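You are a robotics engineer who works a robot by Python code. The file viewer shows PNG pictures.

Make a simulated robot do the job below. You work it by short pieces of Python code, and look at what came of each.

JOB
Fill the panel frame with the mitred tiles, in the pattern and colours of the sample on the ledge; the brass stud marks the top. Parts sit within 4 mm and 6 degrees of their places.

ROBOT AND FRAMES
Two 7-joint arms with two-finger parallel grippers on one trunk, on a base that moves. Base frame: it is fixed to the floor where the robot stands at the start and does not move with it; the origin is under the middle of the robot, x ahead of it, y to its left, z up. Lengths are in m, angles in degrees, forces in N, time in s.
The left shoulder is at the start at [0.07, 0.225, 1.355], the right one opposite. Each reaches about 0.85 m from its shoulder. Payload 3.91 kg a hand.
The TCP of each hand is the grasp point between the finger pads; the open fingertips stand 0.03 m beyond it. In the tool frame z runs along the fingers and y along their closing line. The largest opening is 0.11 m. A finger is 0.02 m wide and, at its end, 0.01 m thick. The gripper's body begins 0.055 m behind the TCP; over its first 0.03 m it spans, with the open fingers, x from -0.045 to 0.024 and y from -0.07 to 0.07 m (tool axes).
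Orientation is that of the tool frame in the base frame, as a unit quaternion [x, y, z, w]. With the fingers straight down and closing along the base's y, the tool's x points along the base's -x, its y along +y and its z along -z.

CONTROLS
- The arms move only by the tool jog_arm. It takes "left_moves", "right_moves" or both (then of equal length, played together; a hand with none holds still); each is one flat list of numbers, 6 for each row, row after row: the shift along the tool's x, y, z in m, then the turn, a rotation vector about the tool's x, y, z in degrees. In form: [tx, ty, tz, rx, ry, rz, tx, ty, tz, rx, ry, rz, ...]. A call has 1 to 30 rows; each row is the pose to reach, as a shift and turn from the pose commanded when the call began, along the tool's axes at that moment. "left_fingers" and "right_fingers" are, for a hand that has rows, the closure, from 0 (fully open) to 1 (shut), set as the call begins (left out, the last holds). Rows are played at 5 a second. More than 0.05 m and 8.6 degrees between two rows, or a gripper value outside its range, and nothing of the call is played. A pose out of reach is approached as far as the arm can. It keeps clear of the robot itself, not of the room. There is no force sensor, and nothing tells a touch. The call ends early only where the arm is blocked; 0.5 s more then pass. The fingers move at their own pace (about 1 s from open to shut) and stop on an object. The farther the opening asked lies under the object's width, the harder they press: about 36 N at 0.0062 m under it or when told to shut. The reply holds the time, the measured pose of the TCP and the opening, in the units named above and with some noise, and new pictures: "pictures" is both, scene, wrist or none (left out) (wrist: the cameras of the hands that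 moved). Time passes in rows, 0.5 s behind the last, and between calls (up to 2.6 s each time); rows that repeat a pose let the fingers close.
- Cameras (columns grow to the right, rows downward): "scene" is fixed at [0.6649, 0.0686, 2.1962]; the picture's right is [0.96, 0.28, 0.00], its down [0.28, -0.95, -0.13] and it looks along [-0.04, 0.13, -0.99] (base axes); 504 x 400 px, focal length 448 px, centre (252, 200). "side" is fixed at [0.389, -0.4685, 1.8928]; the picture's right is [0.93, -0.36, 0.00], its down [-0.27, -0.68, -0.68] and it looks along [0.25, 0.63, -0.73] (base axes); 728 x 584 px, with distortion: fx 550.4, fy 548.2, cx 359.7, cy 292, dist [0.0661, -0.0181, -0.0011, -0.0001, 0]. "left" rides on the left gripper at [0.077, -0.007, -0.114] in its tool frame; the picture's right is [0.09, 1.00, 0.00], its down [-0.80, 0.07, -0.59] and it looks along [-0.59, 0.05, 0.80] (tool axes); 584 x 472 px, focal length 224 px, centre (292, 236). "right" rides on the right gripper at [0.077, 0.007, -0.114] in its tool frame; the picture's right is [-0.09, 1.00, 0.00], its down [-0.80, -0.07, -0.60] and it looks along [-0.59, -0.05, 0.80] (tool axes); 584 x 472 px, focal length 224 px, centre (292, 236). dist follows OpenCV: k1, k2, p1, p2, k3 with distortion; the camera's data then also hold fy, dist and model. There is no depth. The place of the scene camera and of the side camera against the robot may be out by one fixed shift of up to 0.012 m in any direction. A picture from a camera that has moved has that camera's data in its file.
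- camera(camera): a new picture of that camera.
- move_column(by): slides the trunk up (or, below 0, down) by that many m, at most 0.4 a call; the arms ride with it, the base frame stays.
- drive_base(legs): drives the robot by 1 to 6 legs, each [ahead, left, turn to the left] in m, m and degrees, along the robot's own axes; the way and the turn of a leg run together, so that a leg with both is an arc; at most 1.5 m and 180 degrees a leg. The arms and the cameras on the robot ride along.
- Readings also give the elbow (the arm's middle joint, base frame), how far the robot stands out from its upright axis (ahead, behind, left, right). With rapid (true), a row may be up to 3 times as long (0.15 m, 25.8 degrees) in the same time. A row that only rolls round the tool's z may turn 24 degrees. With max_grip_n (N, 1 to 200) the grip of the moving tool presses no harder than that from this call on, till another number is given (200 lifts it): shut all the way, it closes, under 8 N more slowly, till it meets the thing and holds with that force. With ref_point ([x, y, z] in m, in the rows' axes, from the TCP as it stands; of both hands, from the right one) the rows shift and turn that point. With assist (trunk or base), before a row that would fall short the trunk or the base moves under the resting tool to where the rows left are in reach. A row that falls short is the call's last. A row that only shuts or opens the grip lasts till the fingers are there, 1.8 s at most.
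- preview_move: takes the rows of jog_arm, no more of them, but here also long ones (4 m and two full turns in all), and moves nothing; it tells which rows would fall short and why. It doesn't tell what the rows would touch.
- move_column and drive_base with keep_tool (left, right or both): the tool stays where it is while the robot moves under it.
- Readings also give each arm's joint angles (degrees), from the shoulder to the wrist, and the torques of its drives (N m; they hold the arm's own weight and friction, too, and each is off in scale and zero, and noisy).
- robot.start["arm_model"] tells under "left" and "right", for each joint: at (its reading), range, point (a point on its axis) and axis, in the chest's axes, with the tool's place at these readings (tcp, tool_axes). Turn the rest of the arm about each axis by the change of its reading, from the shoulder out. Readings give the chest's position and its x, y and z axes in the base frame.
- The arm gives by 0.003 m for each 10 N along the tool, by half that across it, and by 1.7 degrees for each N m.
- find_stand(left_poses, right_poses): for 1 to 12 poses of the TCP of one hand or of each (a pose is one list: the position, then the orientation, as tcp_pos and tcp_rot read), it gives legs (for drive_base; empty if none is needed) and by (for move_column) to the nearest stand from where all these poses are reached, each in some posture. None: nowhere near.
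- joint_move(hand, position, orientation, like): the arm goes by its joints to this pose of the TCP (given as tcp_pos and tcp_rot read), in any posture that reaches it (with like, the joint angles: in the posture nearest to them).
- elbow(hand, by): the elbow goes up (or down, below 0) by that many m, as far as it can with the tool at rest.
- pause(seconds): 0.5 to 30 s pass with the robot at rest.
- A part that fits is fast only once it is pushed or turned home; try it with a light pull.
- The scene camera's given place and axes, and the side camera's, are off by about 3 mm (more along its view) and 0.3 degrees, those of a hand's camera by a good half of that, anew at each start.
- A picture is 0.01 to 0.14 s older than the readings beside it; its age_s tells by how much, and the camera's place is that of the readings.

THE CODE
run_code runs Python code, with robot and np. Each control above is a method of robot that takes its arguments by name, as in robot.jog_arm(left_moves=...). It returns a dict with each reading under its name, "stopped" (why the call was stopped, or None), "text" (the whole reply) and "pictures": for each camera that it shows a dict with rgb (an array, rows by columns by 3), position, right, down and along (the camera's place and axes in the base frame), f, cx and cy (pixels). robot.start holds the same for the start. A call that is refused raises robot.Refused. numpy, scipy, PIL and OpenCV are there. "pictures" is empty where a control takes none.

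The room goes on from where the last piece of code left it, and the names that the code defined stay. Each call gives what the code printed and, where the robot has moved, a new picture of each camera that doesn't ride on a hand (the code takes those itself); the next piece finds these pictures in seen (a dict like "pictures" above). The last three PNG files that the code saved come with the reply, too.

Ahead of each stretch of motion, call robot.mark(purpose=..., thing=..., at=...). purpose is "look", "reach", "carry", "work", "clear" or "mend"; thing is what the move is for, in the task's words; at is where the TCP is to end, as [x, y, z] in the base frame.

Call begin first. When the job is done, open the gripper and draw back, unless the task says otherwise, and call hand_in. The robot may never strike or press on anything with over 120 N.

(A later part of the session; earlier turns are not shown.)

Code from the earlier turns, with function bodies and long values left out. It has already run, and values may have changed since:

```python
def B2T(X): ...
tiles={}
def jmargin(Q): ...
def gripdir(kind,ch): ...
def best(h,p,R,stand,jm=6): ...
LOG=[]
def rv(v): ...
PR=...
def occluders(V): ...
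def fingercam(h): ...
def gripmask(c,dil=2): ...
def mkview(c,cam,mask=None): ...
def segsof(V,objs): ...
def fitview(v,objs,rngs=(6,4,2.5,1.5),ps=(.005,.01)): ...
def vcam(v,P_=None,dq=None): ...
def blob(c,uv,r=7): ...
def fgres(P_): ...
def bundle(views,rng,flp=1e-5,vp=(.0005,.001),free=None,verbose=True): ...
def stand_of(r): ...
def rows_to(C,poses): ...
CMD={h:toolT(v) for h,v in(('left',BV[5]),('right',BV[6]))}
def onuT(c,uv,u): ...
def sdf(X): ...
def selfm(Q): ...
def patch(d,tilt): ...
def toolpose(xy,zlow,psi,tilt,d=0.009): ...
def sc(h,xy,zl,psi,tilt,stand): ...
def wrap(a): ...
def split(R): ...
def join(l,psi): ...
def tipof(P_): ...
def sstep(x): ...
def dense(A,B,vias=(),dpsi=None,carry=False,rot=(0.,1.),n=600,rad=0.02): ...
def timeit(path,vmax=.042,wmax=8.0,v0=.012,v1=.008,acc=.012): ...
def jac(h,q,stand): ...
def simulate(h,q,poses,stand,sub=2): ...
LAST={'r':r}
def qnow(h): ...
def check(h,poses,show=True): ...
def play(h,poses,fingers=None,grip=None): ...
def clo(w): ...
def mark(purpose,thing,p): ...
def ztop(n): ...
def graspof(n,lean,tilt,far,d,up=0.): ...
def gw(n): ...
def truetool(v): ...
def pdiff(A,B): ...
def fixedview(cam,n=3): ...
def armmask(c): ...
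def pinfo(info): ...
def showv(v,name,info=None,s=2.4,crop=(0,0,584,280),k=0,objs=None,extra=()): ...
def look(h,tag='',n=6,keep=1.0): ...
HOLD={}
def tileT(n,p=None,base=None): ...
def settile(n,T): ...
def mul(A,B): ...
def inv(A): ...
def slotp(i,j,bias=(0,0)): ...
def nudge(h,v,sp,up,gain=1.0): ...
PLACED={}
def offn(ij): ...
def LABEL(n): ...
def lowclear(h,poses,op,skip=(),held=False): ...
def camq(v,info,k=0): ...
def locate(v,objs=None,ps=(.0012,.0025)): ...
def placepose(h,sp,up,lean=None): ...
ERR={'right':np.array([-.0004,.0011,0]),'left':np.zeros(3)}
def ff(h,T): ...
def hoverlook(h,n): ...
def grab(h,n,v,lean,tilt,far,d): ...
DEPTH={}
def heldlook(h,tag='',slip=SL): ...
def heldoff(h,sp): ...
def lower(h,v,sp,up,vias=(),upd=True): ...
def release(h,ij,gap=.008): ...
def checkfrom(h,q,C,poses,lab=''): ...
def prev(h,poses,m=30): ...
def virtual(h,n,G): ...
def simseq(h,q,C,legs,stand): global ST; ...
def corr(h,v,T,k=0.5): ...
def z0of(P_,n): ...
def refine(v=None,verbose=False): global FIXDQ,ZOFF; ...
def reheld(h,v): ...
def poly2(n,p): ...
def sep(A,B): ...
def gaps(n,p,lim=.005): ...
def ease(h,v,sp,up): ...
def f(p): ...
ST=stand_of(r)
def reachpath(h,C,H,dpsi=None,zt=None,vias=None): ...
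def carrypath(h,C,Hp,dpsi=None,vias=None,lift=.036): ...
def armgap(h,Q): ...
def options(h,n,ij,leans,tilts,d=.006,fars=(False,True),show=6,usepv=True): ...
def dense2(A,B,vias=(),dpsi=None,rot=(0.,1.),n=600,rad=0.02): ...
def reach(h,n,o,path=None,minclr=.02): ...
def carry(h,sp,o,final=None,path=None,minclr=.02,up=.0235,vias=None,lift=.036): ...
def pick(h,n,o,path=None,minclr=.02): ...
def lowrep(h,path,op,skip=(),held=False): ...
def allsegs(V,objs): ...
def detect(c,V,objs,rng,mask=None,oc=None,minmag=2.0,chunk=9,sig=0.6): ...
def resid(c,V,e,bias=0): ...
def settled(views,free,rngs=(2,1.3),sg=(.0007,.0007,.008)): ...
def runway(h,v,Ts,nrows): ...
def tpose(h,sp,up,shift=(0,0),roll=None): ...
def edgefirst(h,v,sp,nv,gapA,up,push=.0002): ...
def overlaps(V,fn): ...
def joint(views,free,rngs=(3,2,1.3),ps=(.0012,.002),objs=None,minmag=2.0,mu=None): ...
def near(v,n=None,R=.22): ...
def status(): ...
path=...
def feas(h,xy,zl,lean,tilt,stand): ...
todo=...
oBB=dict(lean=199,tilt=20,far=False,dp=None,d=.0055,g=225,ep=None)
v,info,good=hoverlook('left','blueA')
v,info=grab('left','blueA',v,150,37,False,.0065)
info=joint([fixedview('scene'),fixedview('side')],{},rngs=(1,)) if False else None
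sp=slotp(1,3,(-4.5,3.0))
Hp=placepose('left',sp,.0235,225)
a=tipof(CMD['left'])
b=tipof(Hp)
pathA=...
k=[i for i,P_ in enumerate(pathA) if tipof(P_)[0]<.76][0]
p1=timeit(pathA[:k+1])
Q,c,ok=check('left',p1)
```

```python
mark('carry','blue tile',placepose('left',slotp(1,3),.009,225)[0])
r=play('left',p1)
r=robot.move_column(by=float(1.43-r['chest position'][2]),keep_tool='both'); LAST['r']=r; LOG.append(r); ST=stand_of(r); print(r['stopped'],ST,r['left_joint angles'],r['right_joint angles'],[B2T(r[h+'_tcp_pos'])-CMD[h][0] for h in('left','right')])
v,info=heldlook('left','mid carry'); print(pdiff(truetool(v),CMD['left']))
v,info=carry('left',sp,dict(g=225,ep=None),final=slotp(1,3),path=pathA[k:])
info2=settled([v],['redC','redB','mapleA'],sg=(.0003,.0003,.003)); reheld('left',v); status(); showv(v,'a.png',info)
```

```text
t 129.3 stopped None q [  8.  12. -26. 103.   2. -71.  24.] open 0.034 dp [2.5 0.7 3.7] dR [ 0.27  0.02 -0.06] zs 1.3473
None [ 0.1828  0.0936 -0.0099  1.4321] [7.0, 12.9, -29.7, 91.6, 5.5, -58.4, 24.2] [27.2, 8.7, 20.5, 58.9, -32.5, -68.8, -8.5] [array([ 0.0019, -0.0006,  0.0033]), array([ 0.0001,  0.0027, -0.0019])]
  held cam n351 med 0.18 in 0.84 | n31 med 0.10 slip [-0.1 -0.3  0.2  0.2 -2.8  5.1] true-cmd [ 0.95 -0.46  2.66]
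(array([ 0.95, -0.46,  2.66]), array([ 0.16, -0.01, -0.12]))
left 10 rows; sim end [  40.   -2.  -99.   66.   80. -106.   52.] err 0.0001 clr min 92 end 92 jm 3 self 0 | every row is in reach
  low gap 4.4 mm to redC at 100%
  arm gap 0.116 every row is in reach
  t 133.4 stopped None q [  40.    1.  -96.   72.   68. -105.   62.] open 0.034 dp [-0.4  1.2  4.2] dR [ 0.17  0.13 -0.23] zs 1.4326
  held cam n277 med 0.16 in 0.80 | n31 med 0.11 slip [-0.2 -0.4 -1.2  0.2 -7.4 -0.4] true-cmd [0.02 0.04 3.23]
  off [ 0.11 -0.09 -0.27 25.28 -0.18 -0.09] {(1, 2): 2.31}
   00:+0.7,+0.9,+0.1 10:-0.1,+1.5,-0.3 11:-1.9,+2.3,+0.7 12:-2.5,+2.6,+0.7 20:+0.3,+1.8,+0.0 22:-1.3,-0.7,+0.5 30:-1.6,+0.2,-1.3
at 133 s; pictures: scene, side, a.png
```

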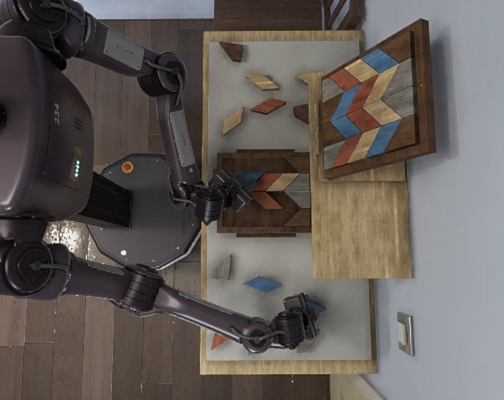

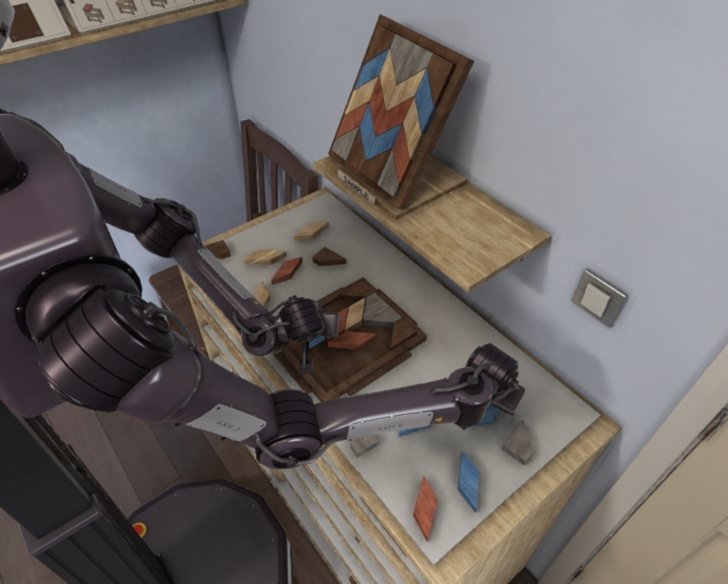

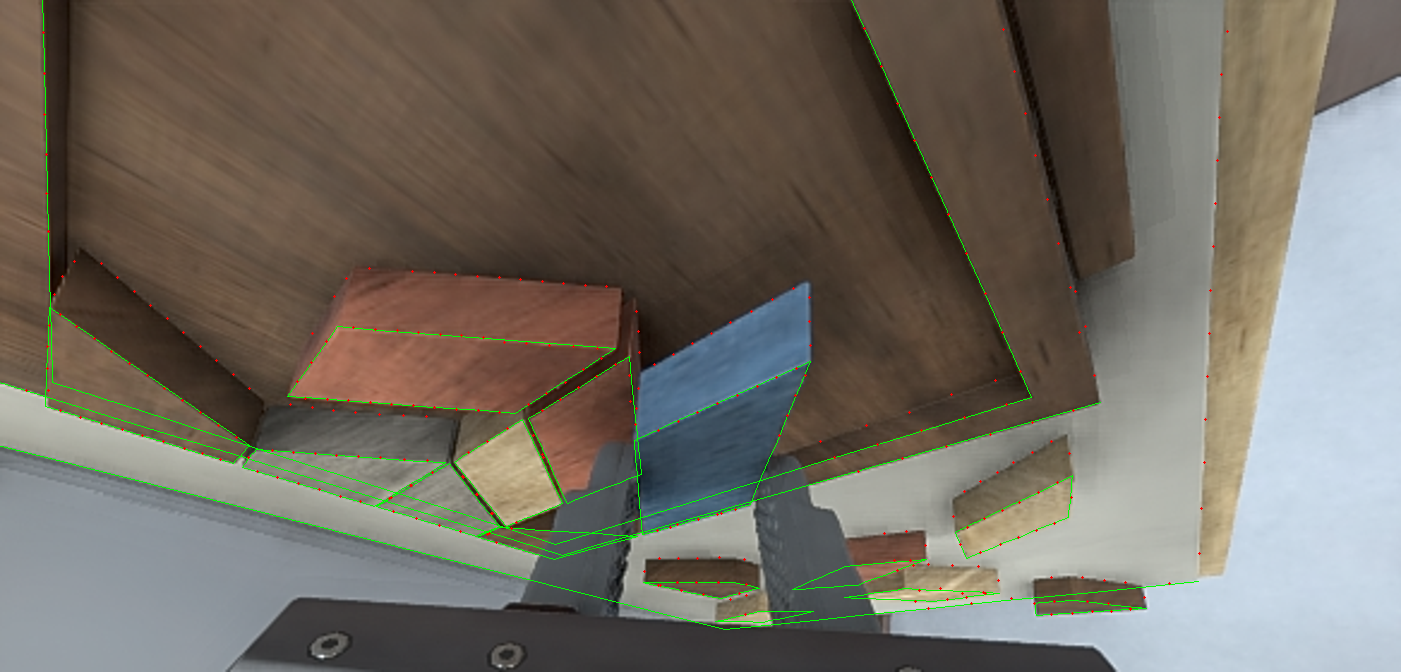

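```python
status(); print(HOLD, DEPTH, PLACED); print(heldoff('left',slotp(1,3)), gaps('blueA',PR['blueA'],.008))
for n in tiles: print(n, tiles[n]['kind'], tiles[n]['ch'], np.round(PR[n][:2],4), np.round(np.degrees(PR[n][2]),1))
showv(v,'a.png',None,s=2)
```

```text
00:+0.7,+0.9,+0.1 10:-0.1,+1.5,-0.3 11:-1.9,+2.3,+0.7 12:-2.5,+2.6,+0.7 20:+0.3,+1.8,+0.0 22:-1.3,-0.7,+0.5 30:-1.6,+0.2,-1.3
{'left': 'blueA'} {'right': np.float64(0.00606702830570971), 'left': np.float64(0.007067420479898834)} {(1, 0): 'greyB', (1, 2): 'redC', (0, 0): 'brownC', (2, 2): 'redB', (2, 0): 'greyA', (1, 1): 'mapleA', (3, 0): 'brownD'}
[-4.38  2.94 -0.27 25.33 -0.19 -0.08] {(1, 2): 2.13, (2, 2): 6.65}
brownA T 1 [0.6155 0.4948] -99.5
mapleA P -1 [0.7448 0.0958] 90.7
mapleB P 1 [0.6879 0.4019] 93.5
mapleC P 1 [0.6013 0.2814] -189.2
redA P -1 [0.7063 0.327 ] 75.2
greyA T 1 [0.8093 0.0453] -89.9
brownB T -1 [0.8054 0.3155] 14.1
mapleD P -1 [0.8409 0.4141] 60.5
blueA P -1 [0.6423 0.0962] 89.8
brownC T 1 [0.8095 0.1445] -89.8
redB P 1 [0.6954 0.0427] 90.6
redC P -1 [0.6942 0.096 ] -89.2
brownD T -1 [ 0.8074 -0.0063] -91.2
greyB T -1 [0.8087 0.095 ] -90.2
greyC T -1 [ 0.7878 -0.3547] 100.4
blueB P -1 [ 0.8067 -0.2604] -117.5
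blueC P 1 [ 0.6861 -0.1935] -64.9
blueD P 1 [ 0.6722 -0.3402] -185.0
redD P 1 [ 0.5765 -0.3275] -192.0
greyD T 1 [ 0.5662 -0.1667] -186.8
at 133 s; pictures: a.png
```

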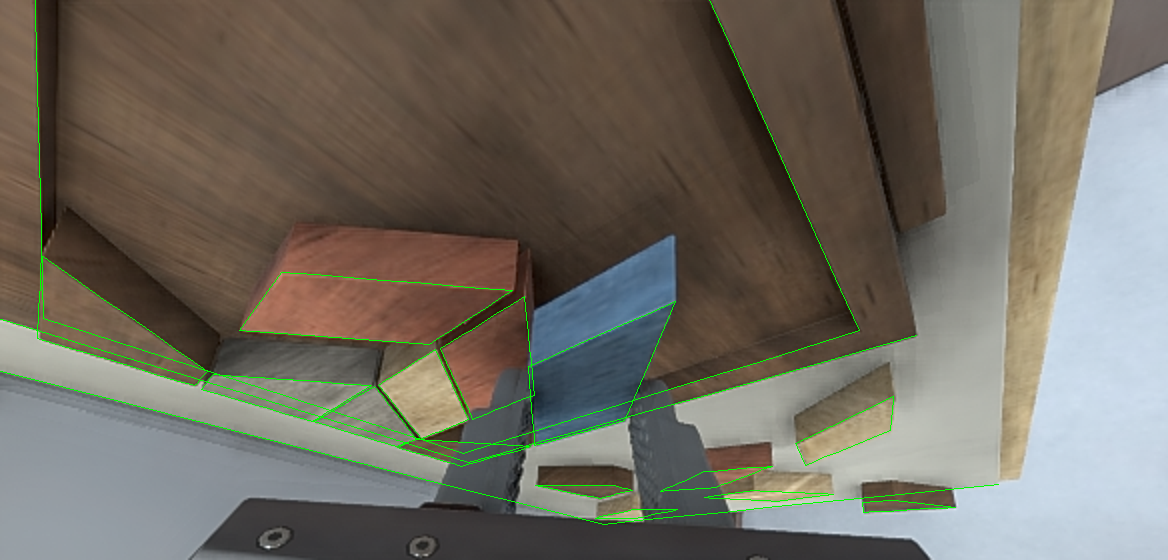

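```python
sp=slotp(1,3,(0.8,-0.1)); mark('carry',LABEL('blueA'),placepose('left',sp,.010,225)[0])
# expected places of the pushed tiles
nv=np.array([1,-1])/np.sqrt(2); keep={m:PR[m].copy() for m in('redC','mapleA')}
PR['redC'][:2]+=nv*.0034; PR['mapleA'][:2]+=nv*.002
v,info=lower('left',v,sp,.010,vias=[(-5.3,3.1,10.5)])
info=settled([v],['redC','mapleA','redB','greyB'],sg=(.001,.001,.012)); print(pinfo(info)); reheld('left',v); status(); print(heldoff('left',slotp(1,3)),gaps('blueA',PR['blueA']))
showv(v,'a.png',None,s=3,crop=(60,80,400,260))
```

```text
t 134.9 stopped None q [  36.   -1.  -92.   67.   67. -100.   61.] open 0.034 dp [1.3 1.1 2.5] dR [0.18 0.14 0.01] zs 1.4326
  held cam n264 med 0.19 in 0.80 | n30 med 0.16 slip [-0.1 -0.1  0.4  0.2 -0.4 -2.1] true-cmd [0.38 0.41 2.8 ]
  off [ 0.33  0.34  0.3   9.73 -0.09 -0.08]
redC n7 med0.10 sd[0.38 0.36 9.1 ] mapleA n7 med0.14 sd[0.68 0.29 8.46] redB n48 med0.18 sd[0.13 0.09 1.88] greyB n11 med0.06 sd[0.41 0.55 9.92]
   00:+0.7,+0.9,+0.1 10:-0.1,+1.8,-0.1 11:-0.2,+1.1,+0.5 12:-0.8,+0.7,+0.9 20:+0.3,+1.8,+0.0 22:-1.2,-0.7,+0.4 30:-1.6,+0.2,-1.3
[ 1.14  0.26  0.29  9.73 -0.09 -0.08] {(1, 2): -0.73, (2, 2): 2.38}
at 135 s; pictures: scene, side, a.png
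```

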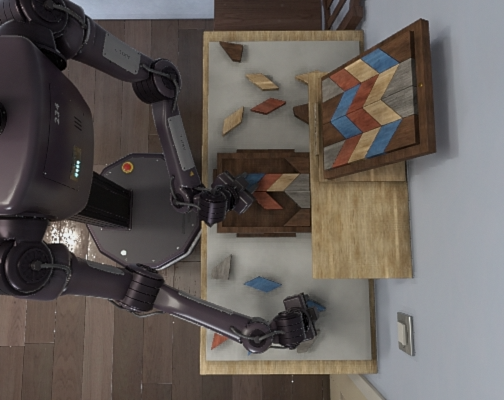

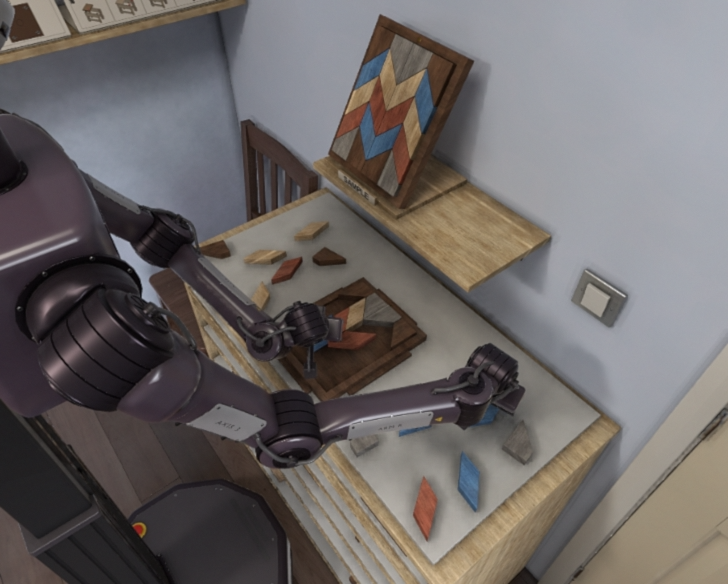

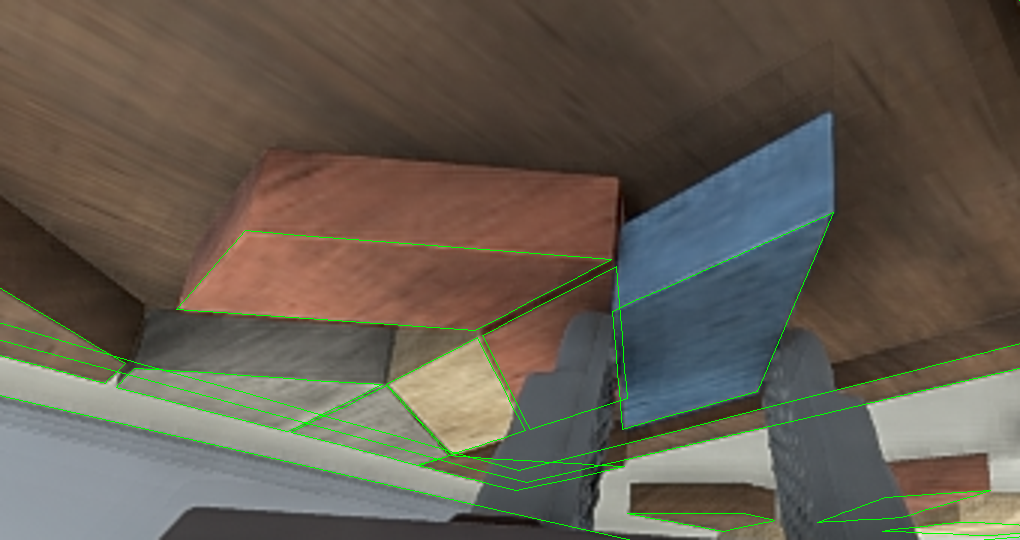

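```python
v,info=release('left',(1,3),.005); info=settled([v],['redC','mapleA','blueA','redB']); print(pinfo(info)); status()
showv(v,'a.png',None,s=3,crop=(60,80,400,260))
ERR['left'][2]=.0025
print('mapleC'); oC=options('left','mapleC',(2,1),[np.degrees(PR['mapleC'][2]+gripdir('P',1))%180+180*k for k in(0,1)],[10,20,28],d=.0055,fars=(False,),show=3)
print('mapleB'); oB=options('left','mapleB',(2,1),[np.degrees(PR['mapleB'][2]+gripdir('P',1))%180+180*k for k in(0,1)],[10,20,28],d=.0055,fars=(False,),show=3)
```

```text
t 136.2 stopped None q [  36.   -1.  -92.   67.   67. -100.   61.] open 0.0399 dp [1.2 1.7 2.2] dR [0.18 0.14 0.01] zs 1.4326
  released cam n299 med 0.16 in 0.79 n34 med 0.14 z 0.4 shift [ 0.2  0.4 26.5] off nominal [1.33 0.67 1.81]
redC n7 med0.10 sd[0.46 0.34 6.84] mapleA n7 med0.21 sd[0.23 0.24 6.67] blueA n34 med0.16 sd[0.1  0.09 2.11] redB n48 med0.14 sd[0.14 0.1  2.15]
   00:+0.7,+0.9,+0.1 10:-0.1,+1.8,-0.1 11:-0.1,+0.8,+0.6 12:+0.1,+0.4,+0.9 13:+1.6,+0.9,+1.9 20:+0.3,+1.8,+0.0 22:-1.2,-0.8,+0.5 30:-1.6,+0.2,-1.3
mapleC
0 cost 29 lean 215 tilt 28 far 0 turn -9,-80 clr 66 je 11 self 1 (9, 15) [ -2  24 -48 103  60 -74  28] [ 14 -11 -17  72 -12 -63 -14] every row is in reach
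1 cost 34 lean 215 tilt 20 far 0 turn -9,-80 clr 50 je 6 self 0 (9, 15) [ -6  14 -34 102  59 -77  13] [ 18 -17 -17  67   6 -71 -30] every row is in reach
2 cost 37 lean 215 tilt 10 far 0 turn -9,-80 clr 27 je 4 self -1 (9, 15) [ -4   7 -26  99  62 -85   1] [ 25 -19 -20  57  18 -78 -37] every row is in reach
mapleB
0 cost 37 lean 138 tilt 20 far 0 turn -86,-3 clr 49 je 7 self 0 (16, 13) [ 12 -13  40  87 -21 -84 -58] [ 18 -15 -18  67   2 -71 -26] every row is in reach
1 cost 39 lean 138 tilt 10 far 0 turn -86,-3 clr 24 je 5 self -2 (16, 13) [  9  -6  24  86  -4 -87 -60] [ 25 -17 -21  58  11 -78 -29] every row is in reach
2 cost 44 lean 138 tilt 28 far 0 turn -86,-3 clr 68 je 5 self 1 (16, 13) [ 16 -16  53  85 -42 -81 -51] [ 13 -13 -16  72  -9 -64 -19] every row is in reach
at 136 s; pictures: scene, side, a.png
```

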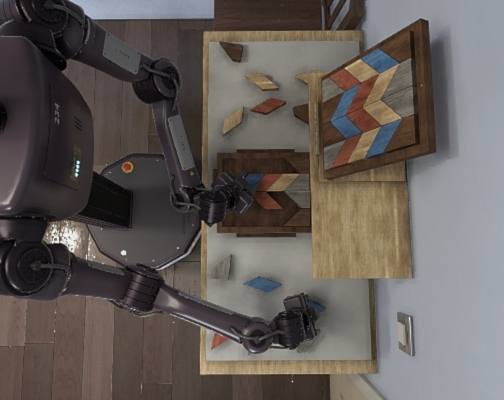

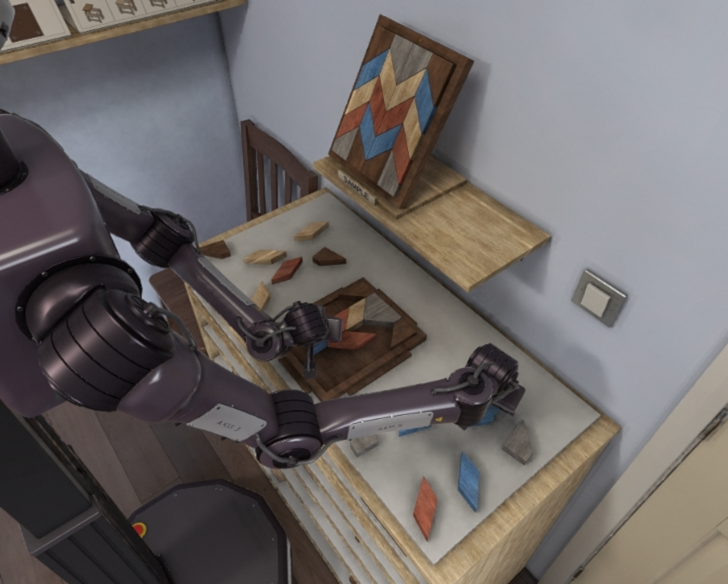

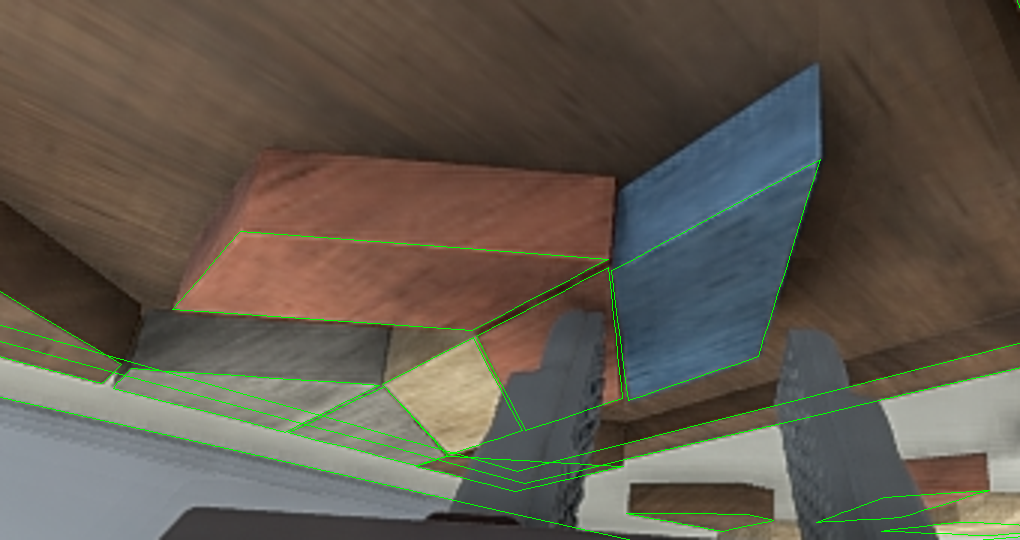

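```python
o=oC[0]; v,info=pick('left','mapleC',o); showv(v,'a.png',None,s=2)
print({k:gaps('mapleC',slotp(2,1,k),.005) for k in[(0,0),(-0.3,0.3),(-0.5,0),(0,0.5)]})
```

```text
left 9 rows; sim end [  1.  27. -52. 105.  63. -78.  28.] err 0.0001 clr min 87 end 93 jm 10 self 1 | every row is in reach
  low gap 11.0 mm to mapleC at 100%
  arm gap 0.120 at grasp 24.1 mm to redA
  t 138.5 stopped None q [  2.  28. -52. 106.  63. -79.  29.] open 0.0547 dp [-0.2  1.7  3.6] dR [ 0.04 -0.23  0.06] zs 1.4316
  hover cam n173 med 0.18 in 0.82 cam n174 med 0.14 in 0.83 mapleC n43 med 0.24 moved [-0.1  0.2 -0.5] true-cmd (array([1.35, 2.16, 4.79]), array([-0.29, -0.15,  0.04]))
  t 140.0 stopped None q [ -0.  25. -50. 102.  60. -75.  30.] open 0.0547 dp [1.  1.5 3.9] dR [ 0.17 -0.19  0.25] zs 1.4316
  at cam n149 med 0.14 in 0.79 n41 med 0.24 moved [0.1 0.1 1. ] true-G (array([ 0.49,  0.56, -0.5 ]), array([0.31, 0.03, 0.18]))
  t 141.8 stopped None q [  0.  25. -51. 102.  61. -76.  30.] open 0.0343 dp [2.2 0.5 4.6] dR [ 0.43 -0.03  0.11] zs 1.4316
  closed mapleC n33 med0.22 sd[0.12 0.12 1.67 0.12 2.49 2.4 ] in tool [ 9.5 -0.  33.9] depth 6.0
{(0, 0): {(1, 0): 2.98, (1, 2): 1.73, (2, 2): 1.98, (2, 0): 2.45, (1, 1): 1.36, (3, 0): 0.63}, (-0.3, 0.3): {(1, 0): 2.98, (1, 2): 1.3, (2, 2): 1.98, (2, 0): 2.45, (1, 1): 1.06, (3, 0): 1.06}, (-0.5, 0): {(1, 0): 3.34, (1, 2): 1.48, (2, 2): 1.62, (2, 0): 2.81, (1, 1): 1.36, (3, 0): 0.98}, (0, 0.5): {(1, 0): 2.63, (1, 2): 1.38, (2, 2): 2.33, (2, 0): 2.1, (1, 1): 0.86, (3, 0): 1.07}}
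at 142 s; pictures: scene, side, a.png
```

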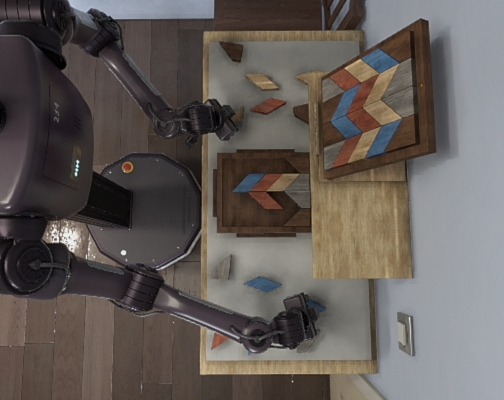

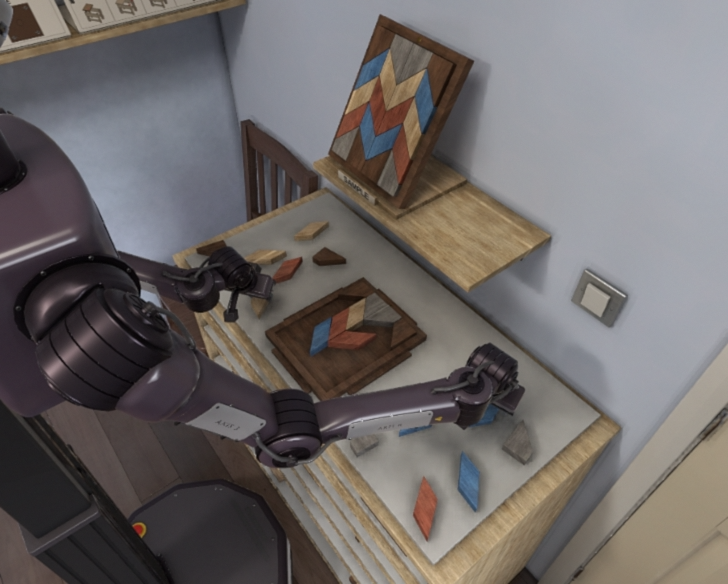

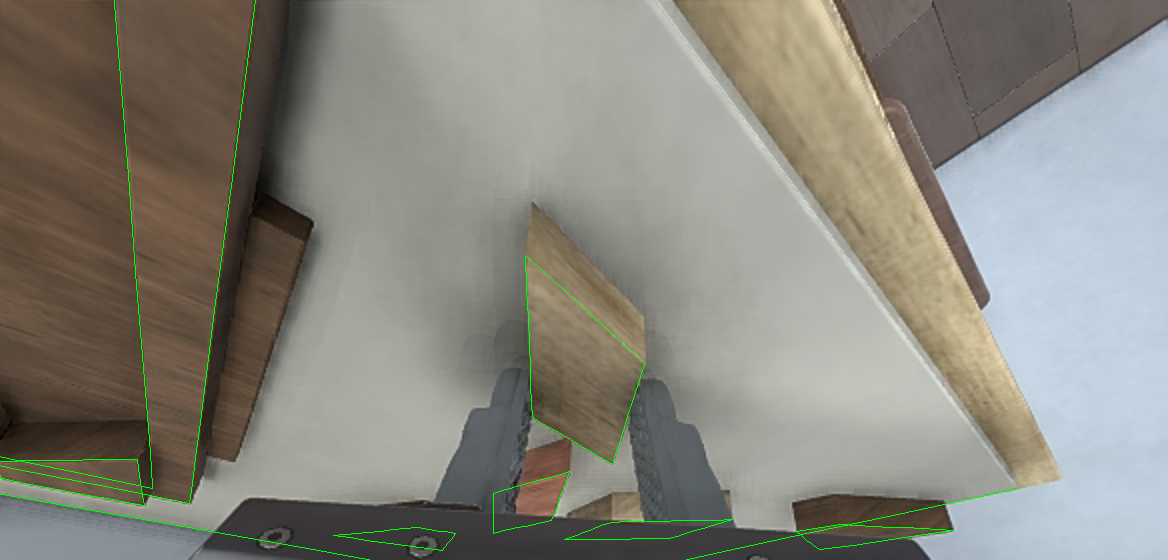

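```python
ERR['left']=np.array([.0003,.0003,.0027]); sp=slotp(2,1,(-0.7,0.1)); v,info=carry('left',sp,o)
info=settled([v],['redC','mapleA','redB','greyA','brownD','blueA','greyB']); print(pinfo(info)); status(); reheld('left',v); print(heldoff('left',sp),gaps('mapleC',PR['mapleC'],.004))
showv(v,'a.png',info,s=3,crop=(130,60,470,280))
```

```text
left 15 rows; sim end [ 14. -11. -18.  75. -14. -65. -11.] err 0.0002 clr min 69 end 69 jm 12 self 10 | every row is in reach
  low gap 4.4 mm to greyA at 100%
  arm gap 0.212 every row is in reach
  t 146.0 stopped None q [ 16.  -8. -20.  75. -21. -64.  -2.] open 0.0343 dp [2.4 0.2 3.4] dR [-0.23  0.14  0.26] zs 1.4312
  held cam n339 med 0.22 in 0.68 | n34 med 0.20 slip [-0.5  0.2 -0.   0.2  3.4 -3.6] true-cmd [ 1.36 -0.09  2.88]
  off [ 0.47 -0.27  0.25 23.93 -0.02  0.02] {(1, 0): 3.35, (1, 2): 1.87, (2, 2): 1.76, (2, 0): 2.56, (1, 1): 1.75, (3, 0): 0.75}
redC n44 med0.15 sd[0.28 0.05 0.97] mapleA n35 med0.11 sd[0.25 0.1  2.52] redB n39 med0.16 sd[0.1  0.06 1.3 ] greyA n10 med0.08 sd[0.29 0.32 6.05] brownD n4 med0.32 sd[0.49 0.13 6.15] blueA n0 med9.00 sd[0.7 0.7 8. ] greyB n26 med0.19 sd[0.14 0.12 3.92]
   00:+0.7,+0.9,+0.1 10:+0.9,+2.0,-0.1 11:-0.7,+1.3,+0.7 12:+0.1,+0.8,+0.8 13:+1.6,+0.9,+1.9 20:+0.5,+1.7,+0.1 22:-1.0,-0.8,+0.8 30:-2.4,-0.7,-1.5
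[ 0.36 -0.07  0.25 23.76 -0.06  0.11] {(1, 2): 2.02, (2, 2): 1.39, (2, 0): 2.59, (1, 1): 1.95, (3, 0): 1.66}
at 146 s; pictures: scene, side, a.png
```

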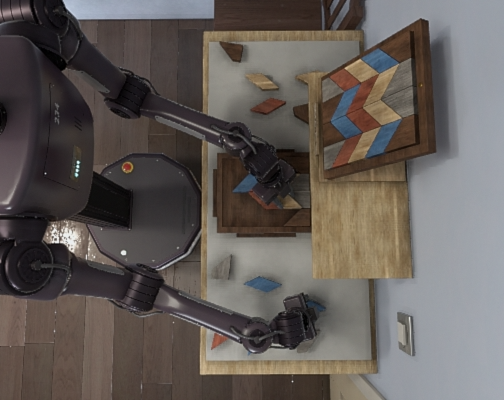

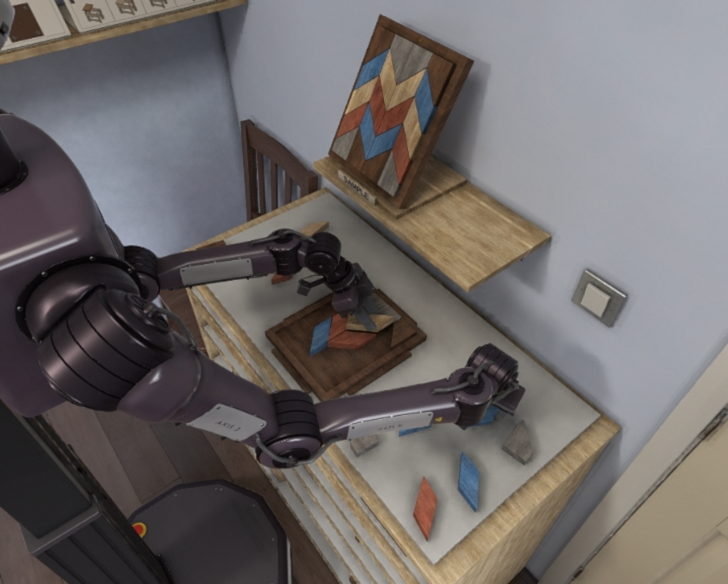

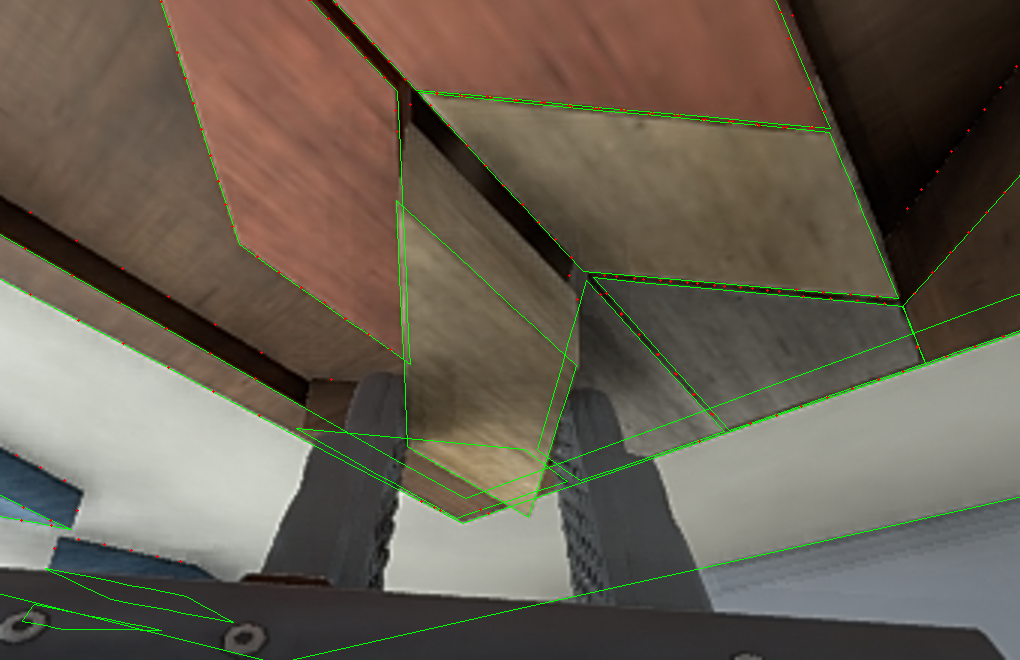

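```python
sp=slotp(2,1,(-0.5,0.45)); v,info=lower('left',v,sp,.0088); print(gaps('mapleC',PR['mapleC'],.004)); showv(v,'a.png',info,s=3,crop=(130,60,470,280))
```

```text
t 147.2 stopped None q [ 16.  -7. -21.  72. -20. -62.  -3.] open 0.0343 dp [1.2 0.7 3. ] dR [ 0.05 -0.12  0.03] zs 1.4312
code76:63: RuntimeWarning: invalid value encountered in log
  gk2=-gaussian_filter1d(np.log(lum+10),7,order=2,mode='nearest')*-1
  held cam n386 med 0.28 in 0.63 | n23 med 0.16 slip [-0.   0.   0.6  0.1 -3.2 -2. ] true-cmd [1.06 0.53 2.76]
  off [ 0.41  0.42 -0.26  9.   -0.01 -0.45]
{(1, 0): 3.21, (1, 2): 1.19, (2, 2): 2.02, (2, 0): 1.83, (1, 1): 0.68, (3, 0): 2.07}
at 147 s; pictures: scene, side, a.png
```

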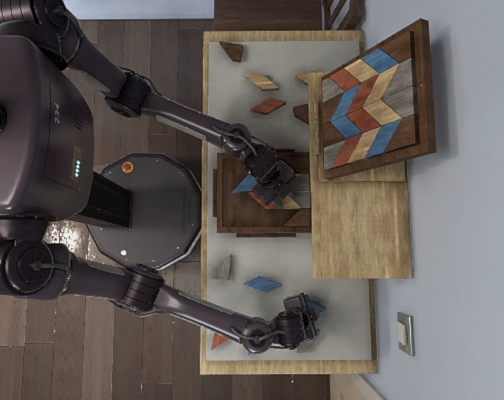

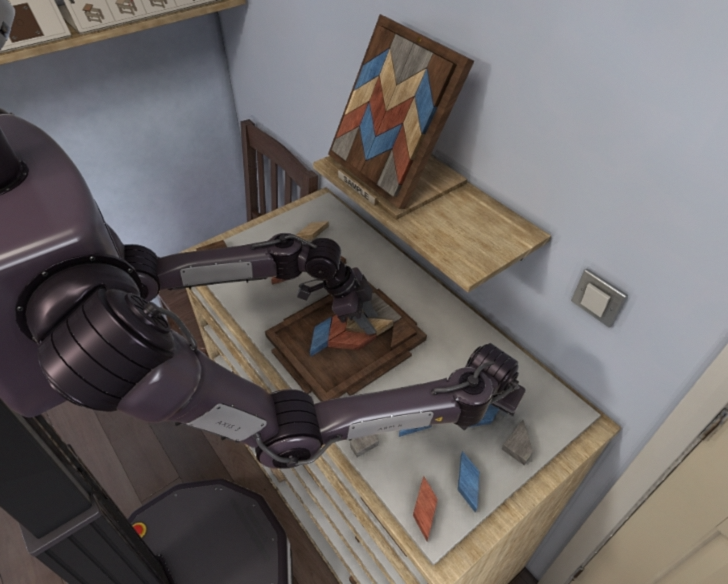

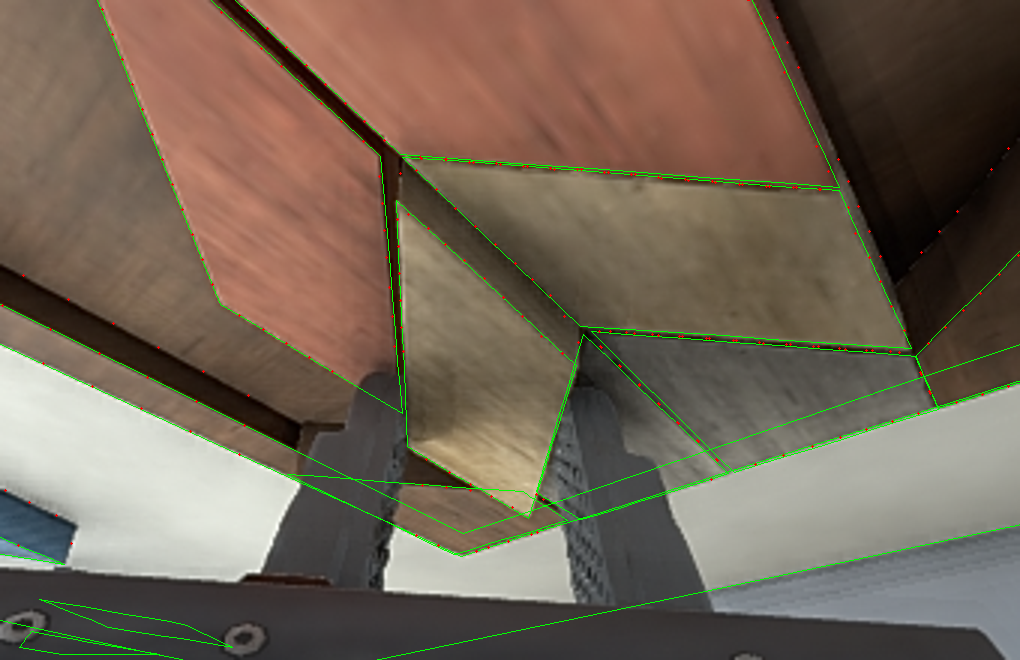

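```python
v,info=release('left',(2,1),.005); info=settled([v],['redC','mapleA','redB','greyA','brownD','mapleC','greyB']); print(pinfo(info)); status()
showv(v,'a.png',info,s=3,crop=(130,60,470,280))
def leans(n): 
    a=np.degrees(PR[n][2]+gripdir(tiles[n]['kind'],tiles[n]['ch']))%180; return [a,a+180]
print('mapleB'); oB=options('left','mapleB',(0,2),leans('mapleB'),[10,20,28],d=.0055,fars=(False,),show=3)
print('brownB'); oW=options('left','brownB',(1,4),leans('brownB'),[10,20,28],d=.0055,fars=(False,),show=3)
print('mapleD'); oD=options('left','mapleD',(3,2),leans('mapleD'),[10,20,28],d=.0055,fars=(False,),show=3)
```

```text
t 148.0 stopped None q [ 16.  -7. -21.  72. -20. -62.  -3.] open 0.0402 dp [1.5 0.7 3.4] dR [ 0.05 -0.12  0.03] zs 1.4312
  released cam n417 med 0.24 in 0.69 n28 med 0.06 z 0.1 shift [ 0.3 -0.   0.2] off nominal [ 0.24  0.83 -0.24]
redC n63 med0.18 sd[0.06 0.05 0.81] mapleA n47 med0.12 sd[0.18 0.07 2.24] redB n47 med0.13 sd[0.06 0.06 1.07] greyA n13 med0.07 sd[0.29 0.3  5.72] brownD n12 med0.15 sd[0.23 0.25 6.99] mapleC n28 med0.07 sd[0.17 0.11 2.29] greyB n28 med0.06 sd[0.13 0.25 4.52]
   00:+0.7,+0.9,+0.1 10:+0.0,+1.2,+0.0 11:+0.5,+1.4,+0.5 12:+0.6,+0.8,+0.8 13:+1.6,+0.9,+1.9 20:+0.7,+1.8,-0.1 21:+0.8,+0.7,-0.2 22:-0.5,-1.0,+0.6 30:-0.8,+0.1,-1.5
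mapleB
0 cost 26 lean 138 tilt 10 far 0 turn 3,-3 clr 60 je 16 self 0 (13, 11) [ 12   0  28  81 -49 -85 -20] [ 13  -4 -12  80 -37 -84   5] every row is in reach
1 cost 27 lean 138 tilt 20 far 0 turn 3,-3 clr 66 je 16 self 5 (13, 11) [ 12  -4  38  81 -59 -79 -19] [  7  -3 -10  86 -38 -74   3] every row is in reach
2 cost 34 lean 138 tilt 28 far 0 turn 3,-3 clr 67 je 9 self 14 (13, 11) [ 11  -2  43  79 -69 -70 -15] [  2  -4  -6  90 -35 -66  -3] every row is in reach
brownB
0 cost 43 lean 104 tilt 28 far 0 turn -30,75 clr 15 je 23 self 14 (11, 14) [ 42  10  20  29 -56 -64 -43] [ 12  19 -70 102  38 -75  34] every row is in reach
1 cost 63 lean 104 tilt 20 far 0 turn -30,75 clr 4 je 27 self 10 (11, 14) [ 41   8  13  35 -53 -68 -40] [  8  17 -56 102   4 -81  54] every row is in reach
2 cost 92 lean 104 tilt 10 far 0 turn -30,75 clr -10 je 24 self 2 (11, 14) [ 40   8   4  38 -47 -72 -37] [  3   7 -40  98 -14 -88  55] every row is in reach
mapleD
0 cost 47 lean 195 tilt 28 far 0 turn 60,29 clr 30 je 2 self 8 (13, 15) [ 23   8   2  62  -1 -57  14] [ 34 -21 -65  42  35 -84  74] left hand would fall short: row 28, 29, 30 (row 28: the arm would meet the robot's body; s
1 cost 70 lean 195 tilt 20 far 0 turn 60,29 clr 9 je 2 self 8 (13, 15) [ 29   8   3  55  -4 -64  14] [ 32 -20 -56  46  34 -83  68] left hand would fall short: row 28, 29, 30 (row 28: the arm would meet the robot's body; s
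2 cost 118 lean 195 tilt 10 far 0 turn 60,-150 clr -12 je 4 self 5 (14, 24) [ 38   8   5  43  -5 -71  13] [ 42 -18 -20  33 -51 -77 -58] left hand would fall short: row 30 (row 30: the arm would meet the robot's body; short by
at 148 s; pictures: scene, side, a.png
```

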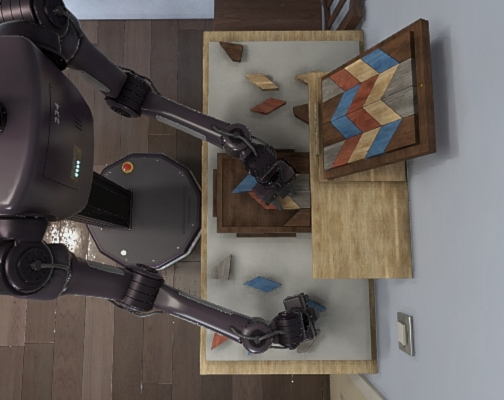

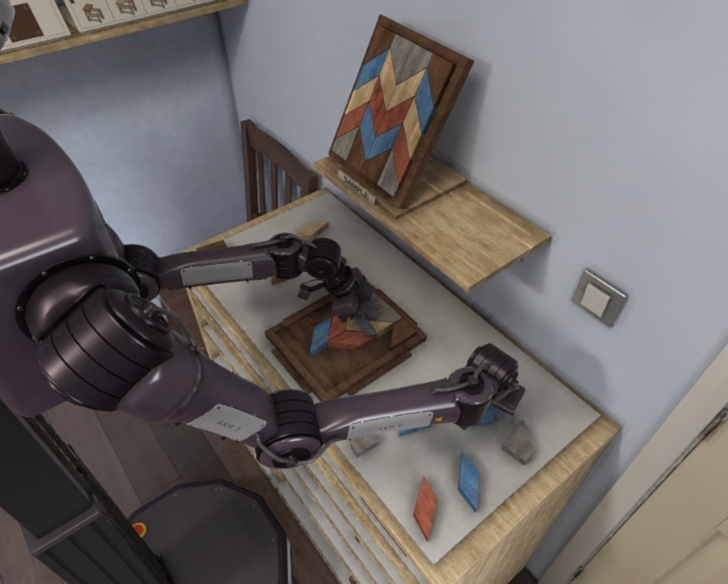

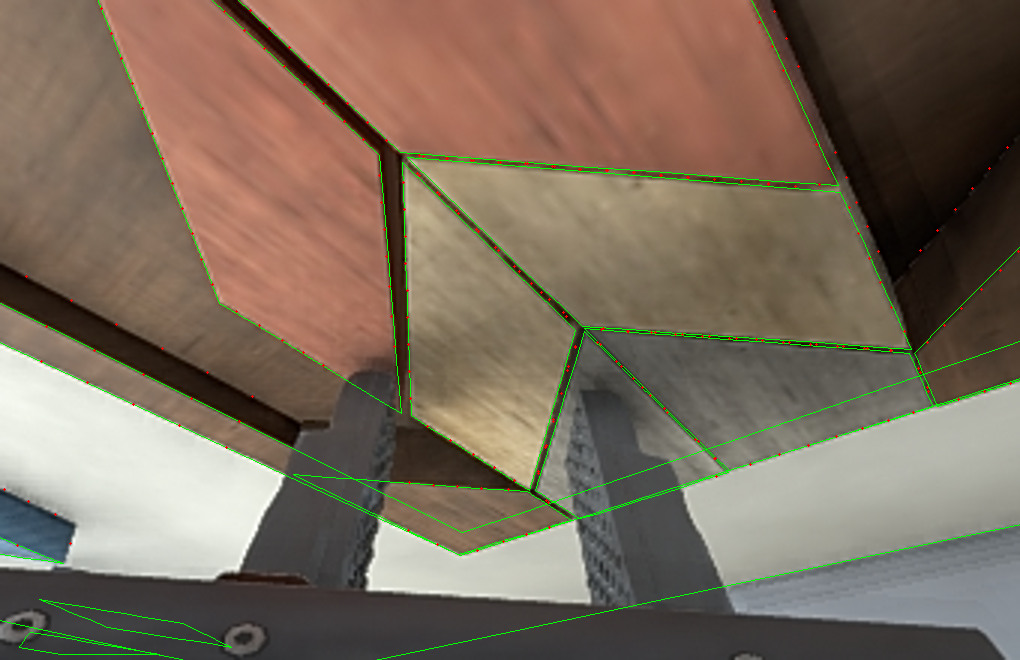

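```python
oMB=oB[1]; vL,info=reach('left','mapleB',oMB); showv(vL,'a.png',info,s=1.6)
v,info,good=hoverlook('right','blueB'); print(good); showv(v,'b.png',info,s=1.6)
```

```text
left 13 rows; sim end [ 13.  -6.  41.  83. -62. -82. -19.] err 0.0001 clr min 66 end 98 jm 14 self 9 | every row is in reach
  low gap 11.0 mm to mapleB at 100%
  arm gap 0.214 at grasp 26.8 mm to mapleD
  t 151.6 stopped None q [ 14.  -6.  42.  84. -63. -83. -19.] open 0.0547 dp [-0.4  1.9  2.8] dR [-0.13 -0.13 -0.16] zs 1.431
  hover cam n149 med 0.14 in 0.83 cam n149 med 0.12 in 0.90 mapleB n41 med 0.20 moved [-0.2 -0.4 -4. ] true-cmd (array([-0.05,  0.92,  2.17]), array([-0.19, -0.24, -0.11]))
  hover cam n186 med 0.13 in 0.88 cam n186 med 0.14 in 0.87 blueB n36 med 0.09 moved [-0.1 -0.2 -1.2] true-cmd (array([-0.96,  2.12, -0.3 ]), array([ 0.31,  0.33, -0.16]))
True
at 152 s; pictures: scene, side, a.png, b.png
```

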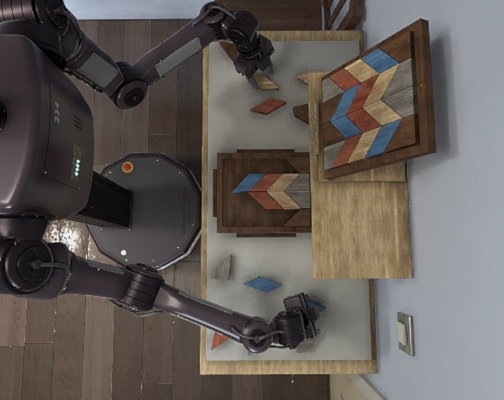

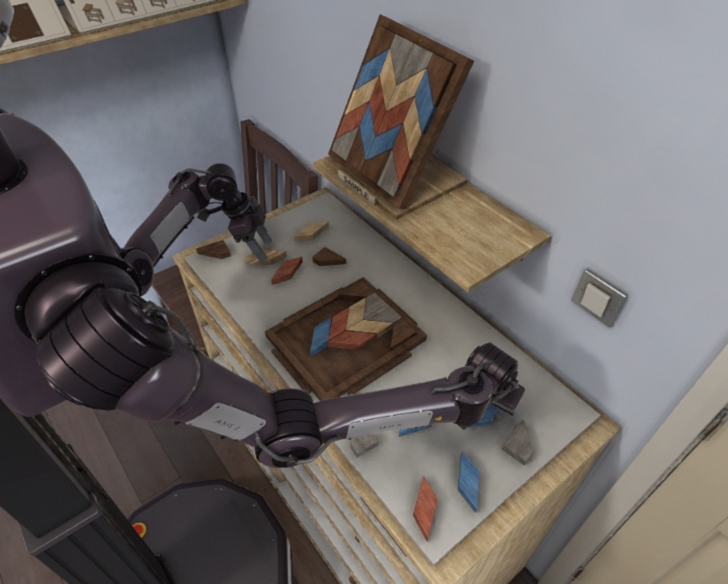

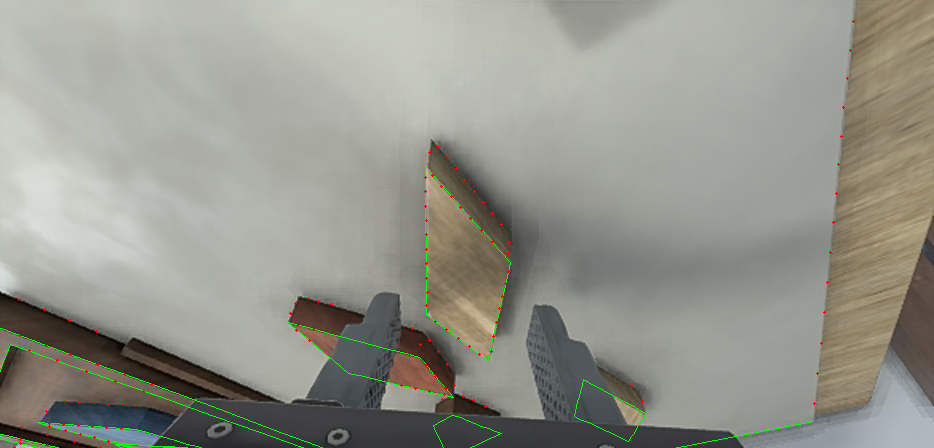

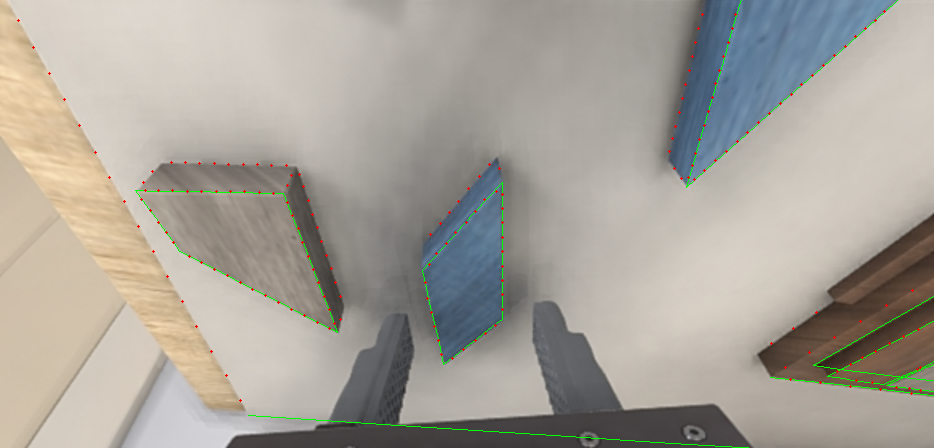

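```python
print(oBB, leans('blueB')); o=oBB
v,info=grab('right','blueB',v,o['lean'],o['tilt'],o['far'],o['d']); showv(v,'a.png',info,s=2)
print({k:gaps('blueB',slotp(3,1,k),.006) for k in[(0,0),(-3,-2.5),(-1,0.5)]})
```

```text
{'lean': 199, 'tilt': 20, 'far': False, 'dp': None, 'd': 0.0055, 'g': 225, 'ep': None} [np.float64(17.445515563648904), np.float64(197.4455155636489)]
  t 153.1 stopped None q [ 27.  10.  19.  56. -31. -65.  -9.] open 0.0544 dp [-0.4  4.1 -2. ] dR [0.14 0.07 0.22] zs 1.431
  at cam n190 med 0.13 in 0.84 n38 med 0.13 moved [-0.1 -0.2 -1.5] true-G (array([-0.7 ,  0.74, -0.2 ]), array([-0.15, -0.13,  0.2 ]))
  t 154.8 stopped None q [ 27.  10.  19.  56. -31. -65.  -9.] open 0.0335 dp [ 0.   2.9 -0.8] dR [ 0.16 -0.04  0.11] zs 1.431
  closed blueB n29 med0.12 sd[0.15 0.08 1.81 0.13 2.82 2.48] in tool [ 6.1  0.1 35.1] depth 5.8
{(0, 0): {'right': 0.99, (2, 2): 1.55, (2, 0): 3.53, (3, 0): -1.22, (2, 1): 1.54}, (-3, -2.5): {'right': -1.51, (2, 2): 3.0, (3, 0): -0.86, (2, 1): 4.05}, (-1, 0.5): {'right': 1.49, (2, 2): 0.49, (2, 0): 3.88, (3, 0): -0.15, (2, 1): 1.04}}
at 155 s; pictures: scene, side, a.png
```

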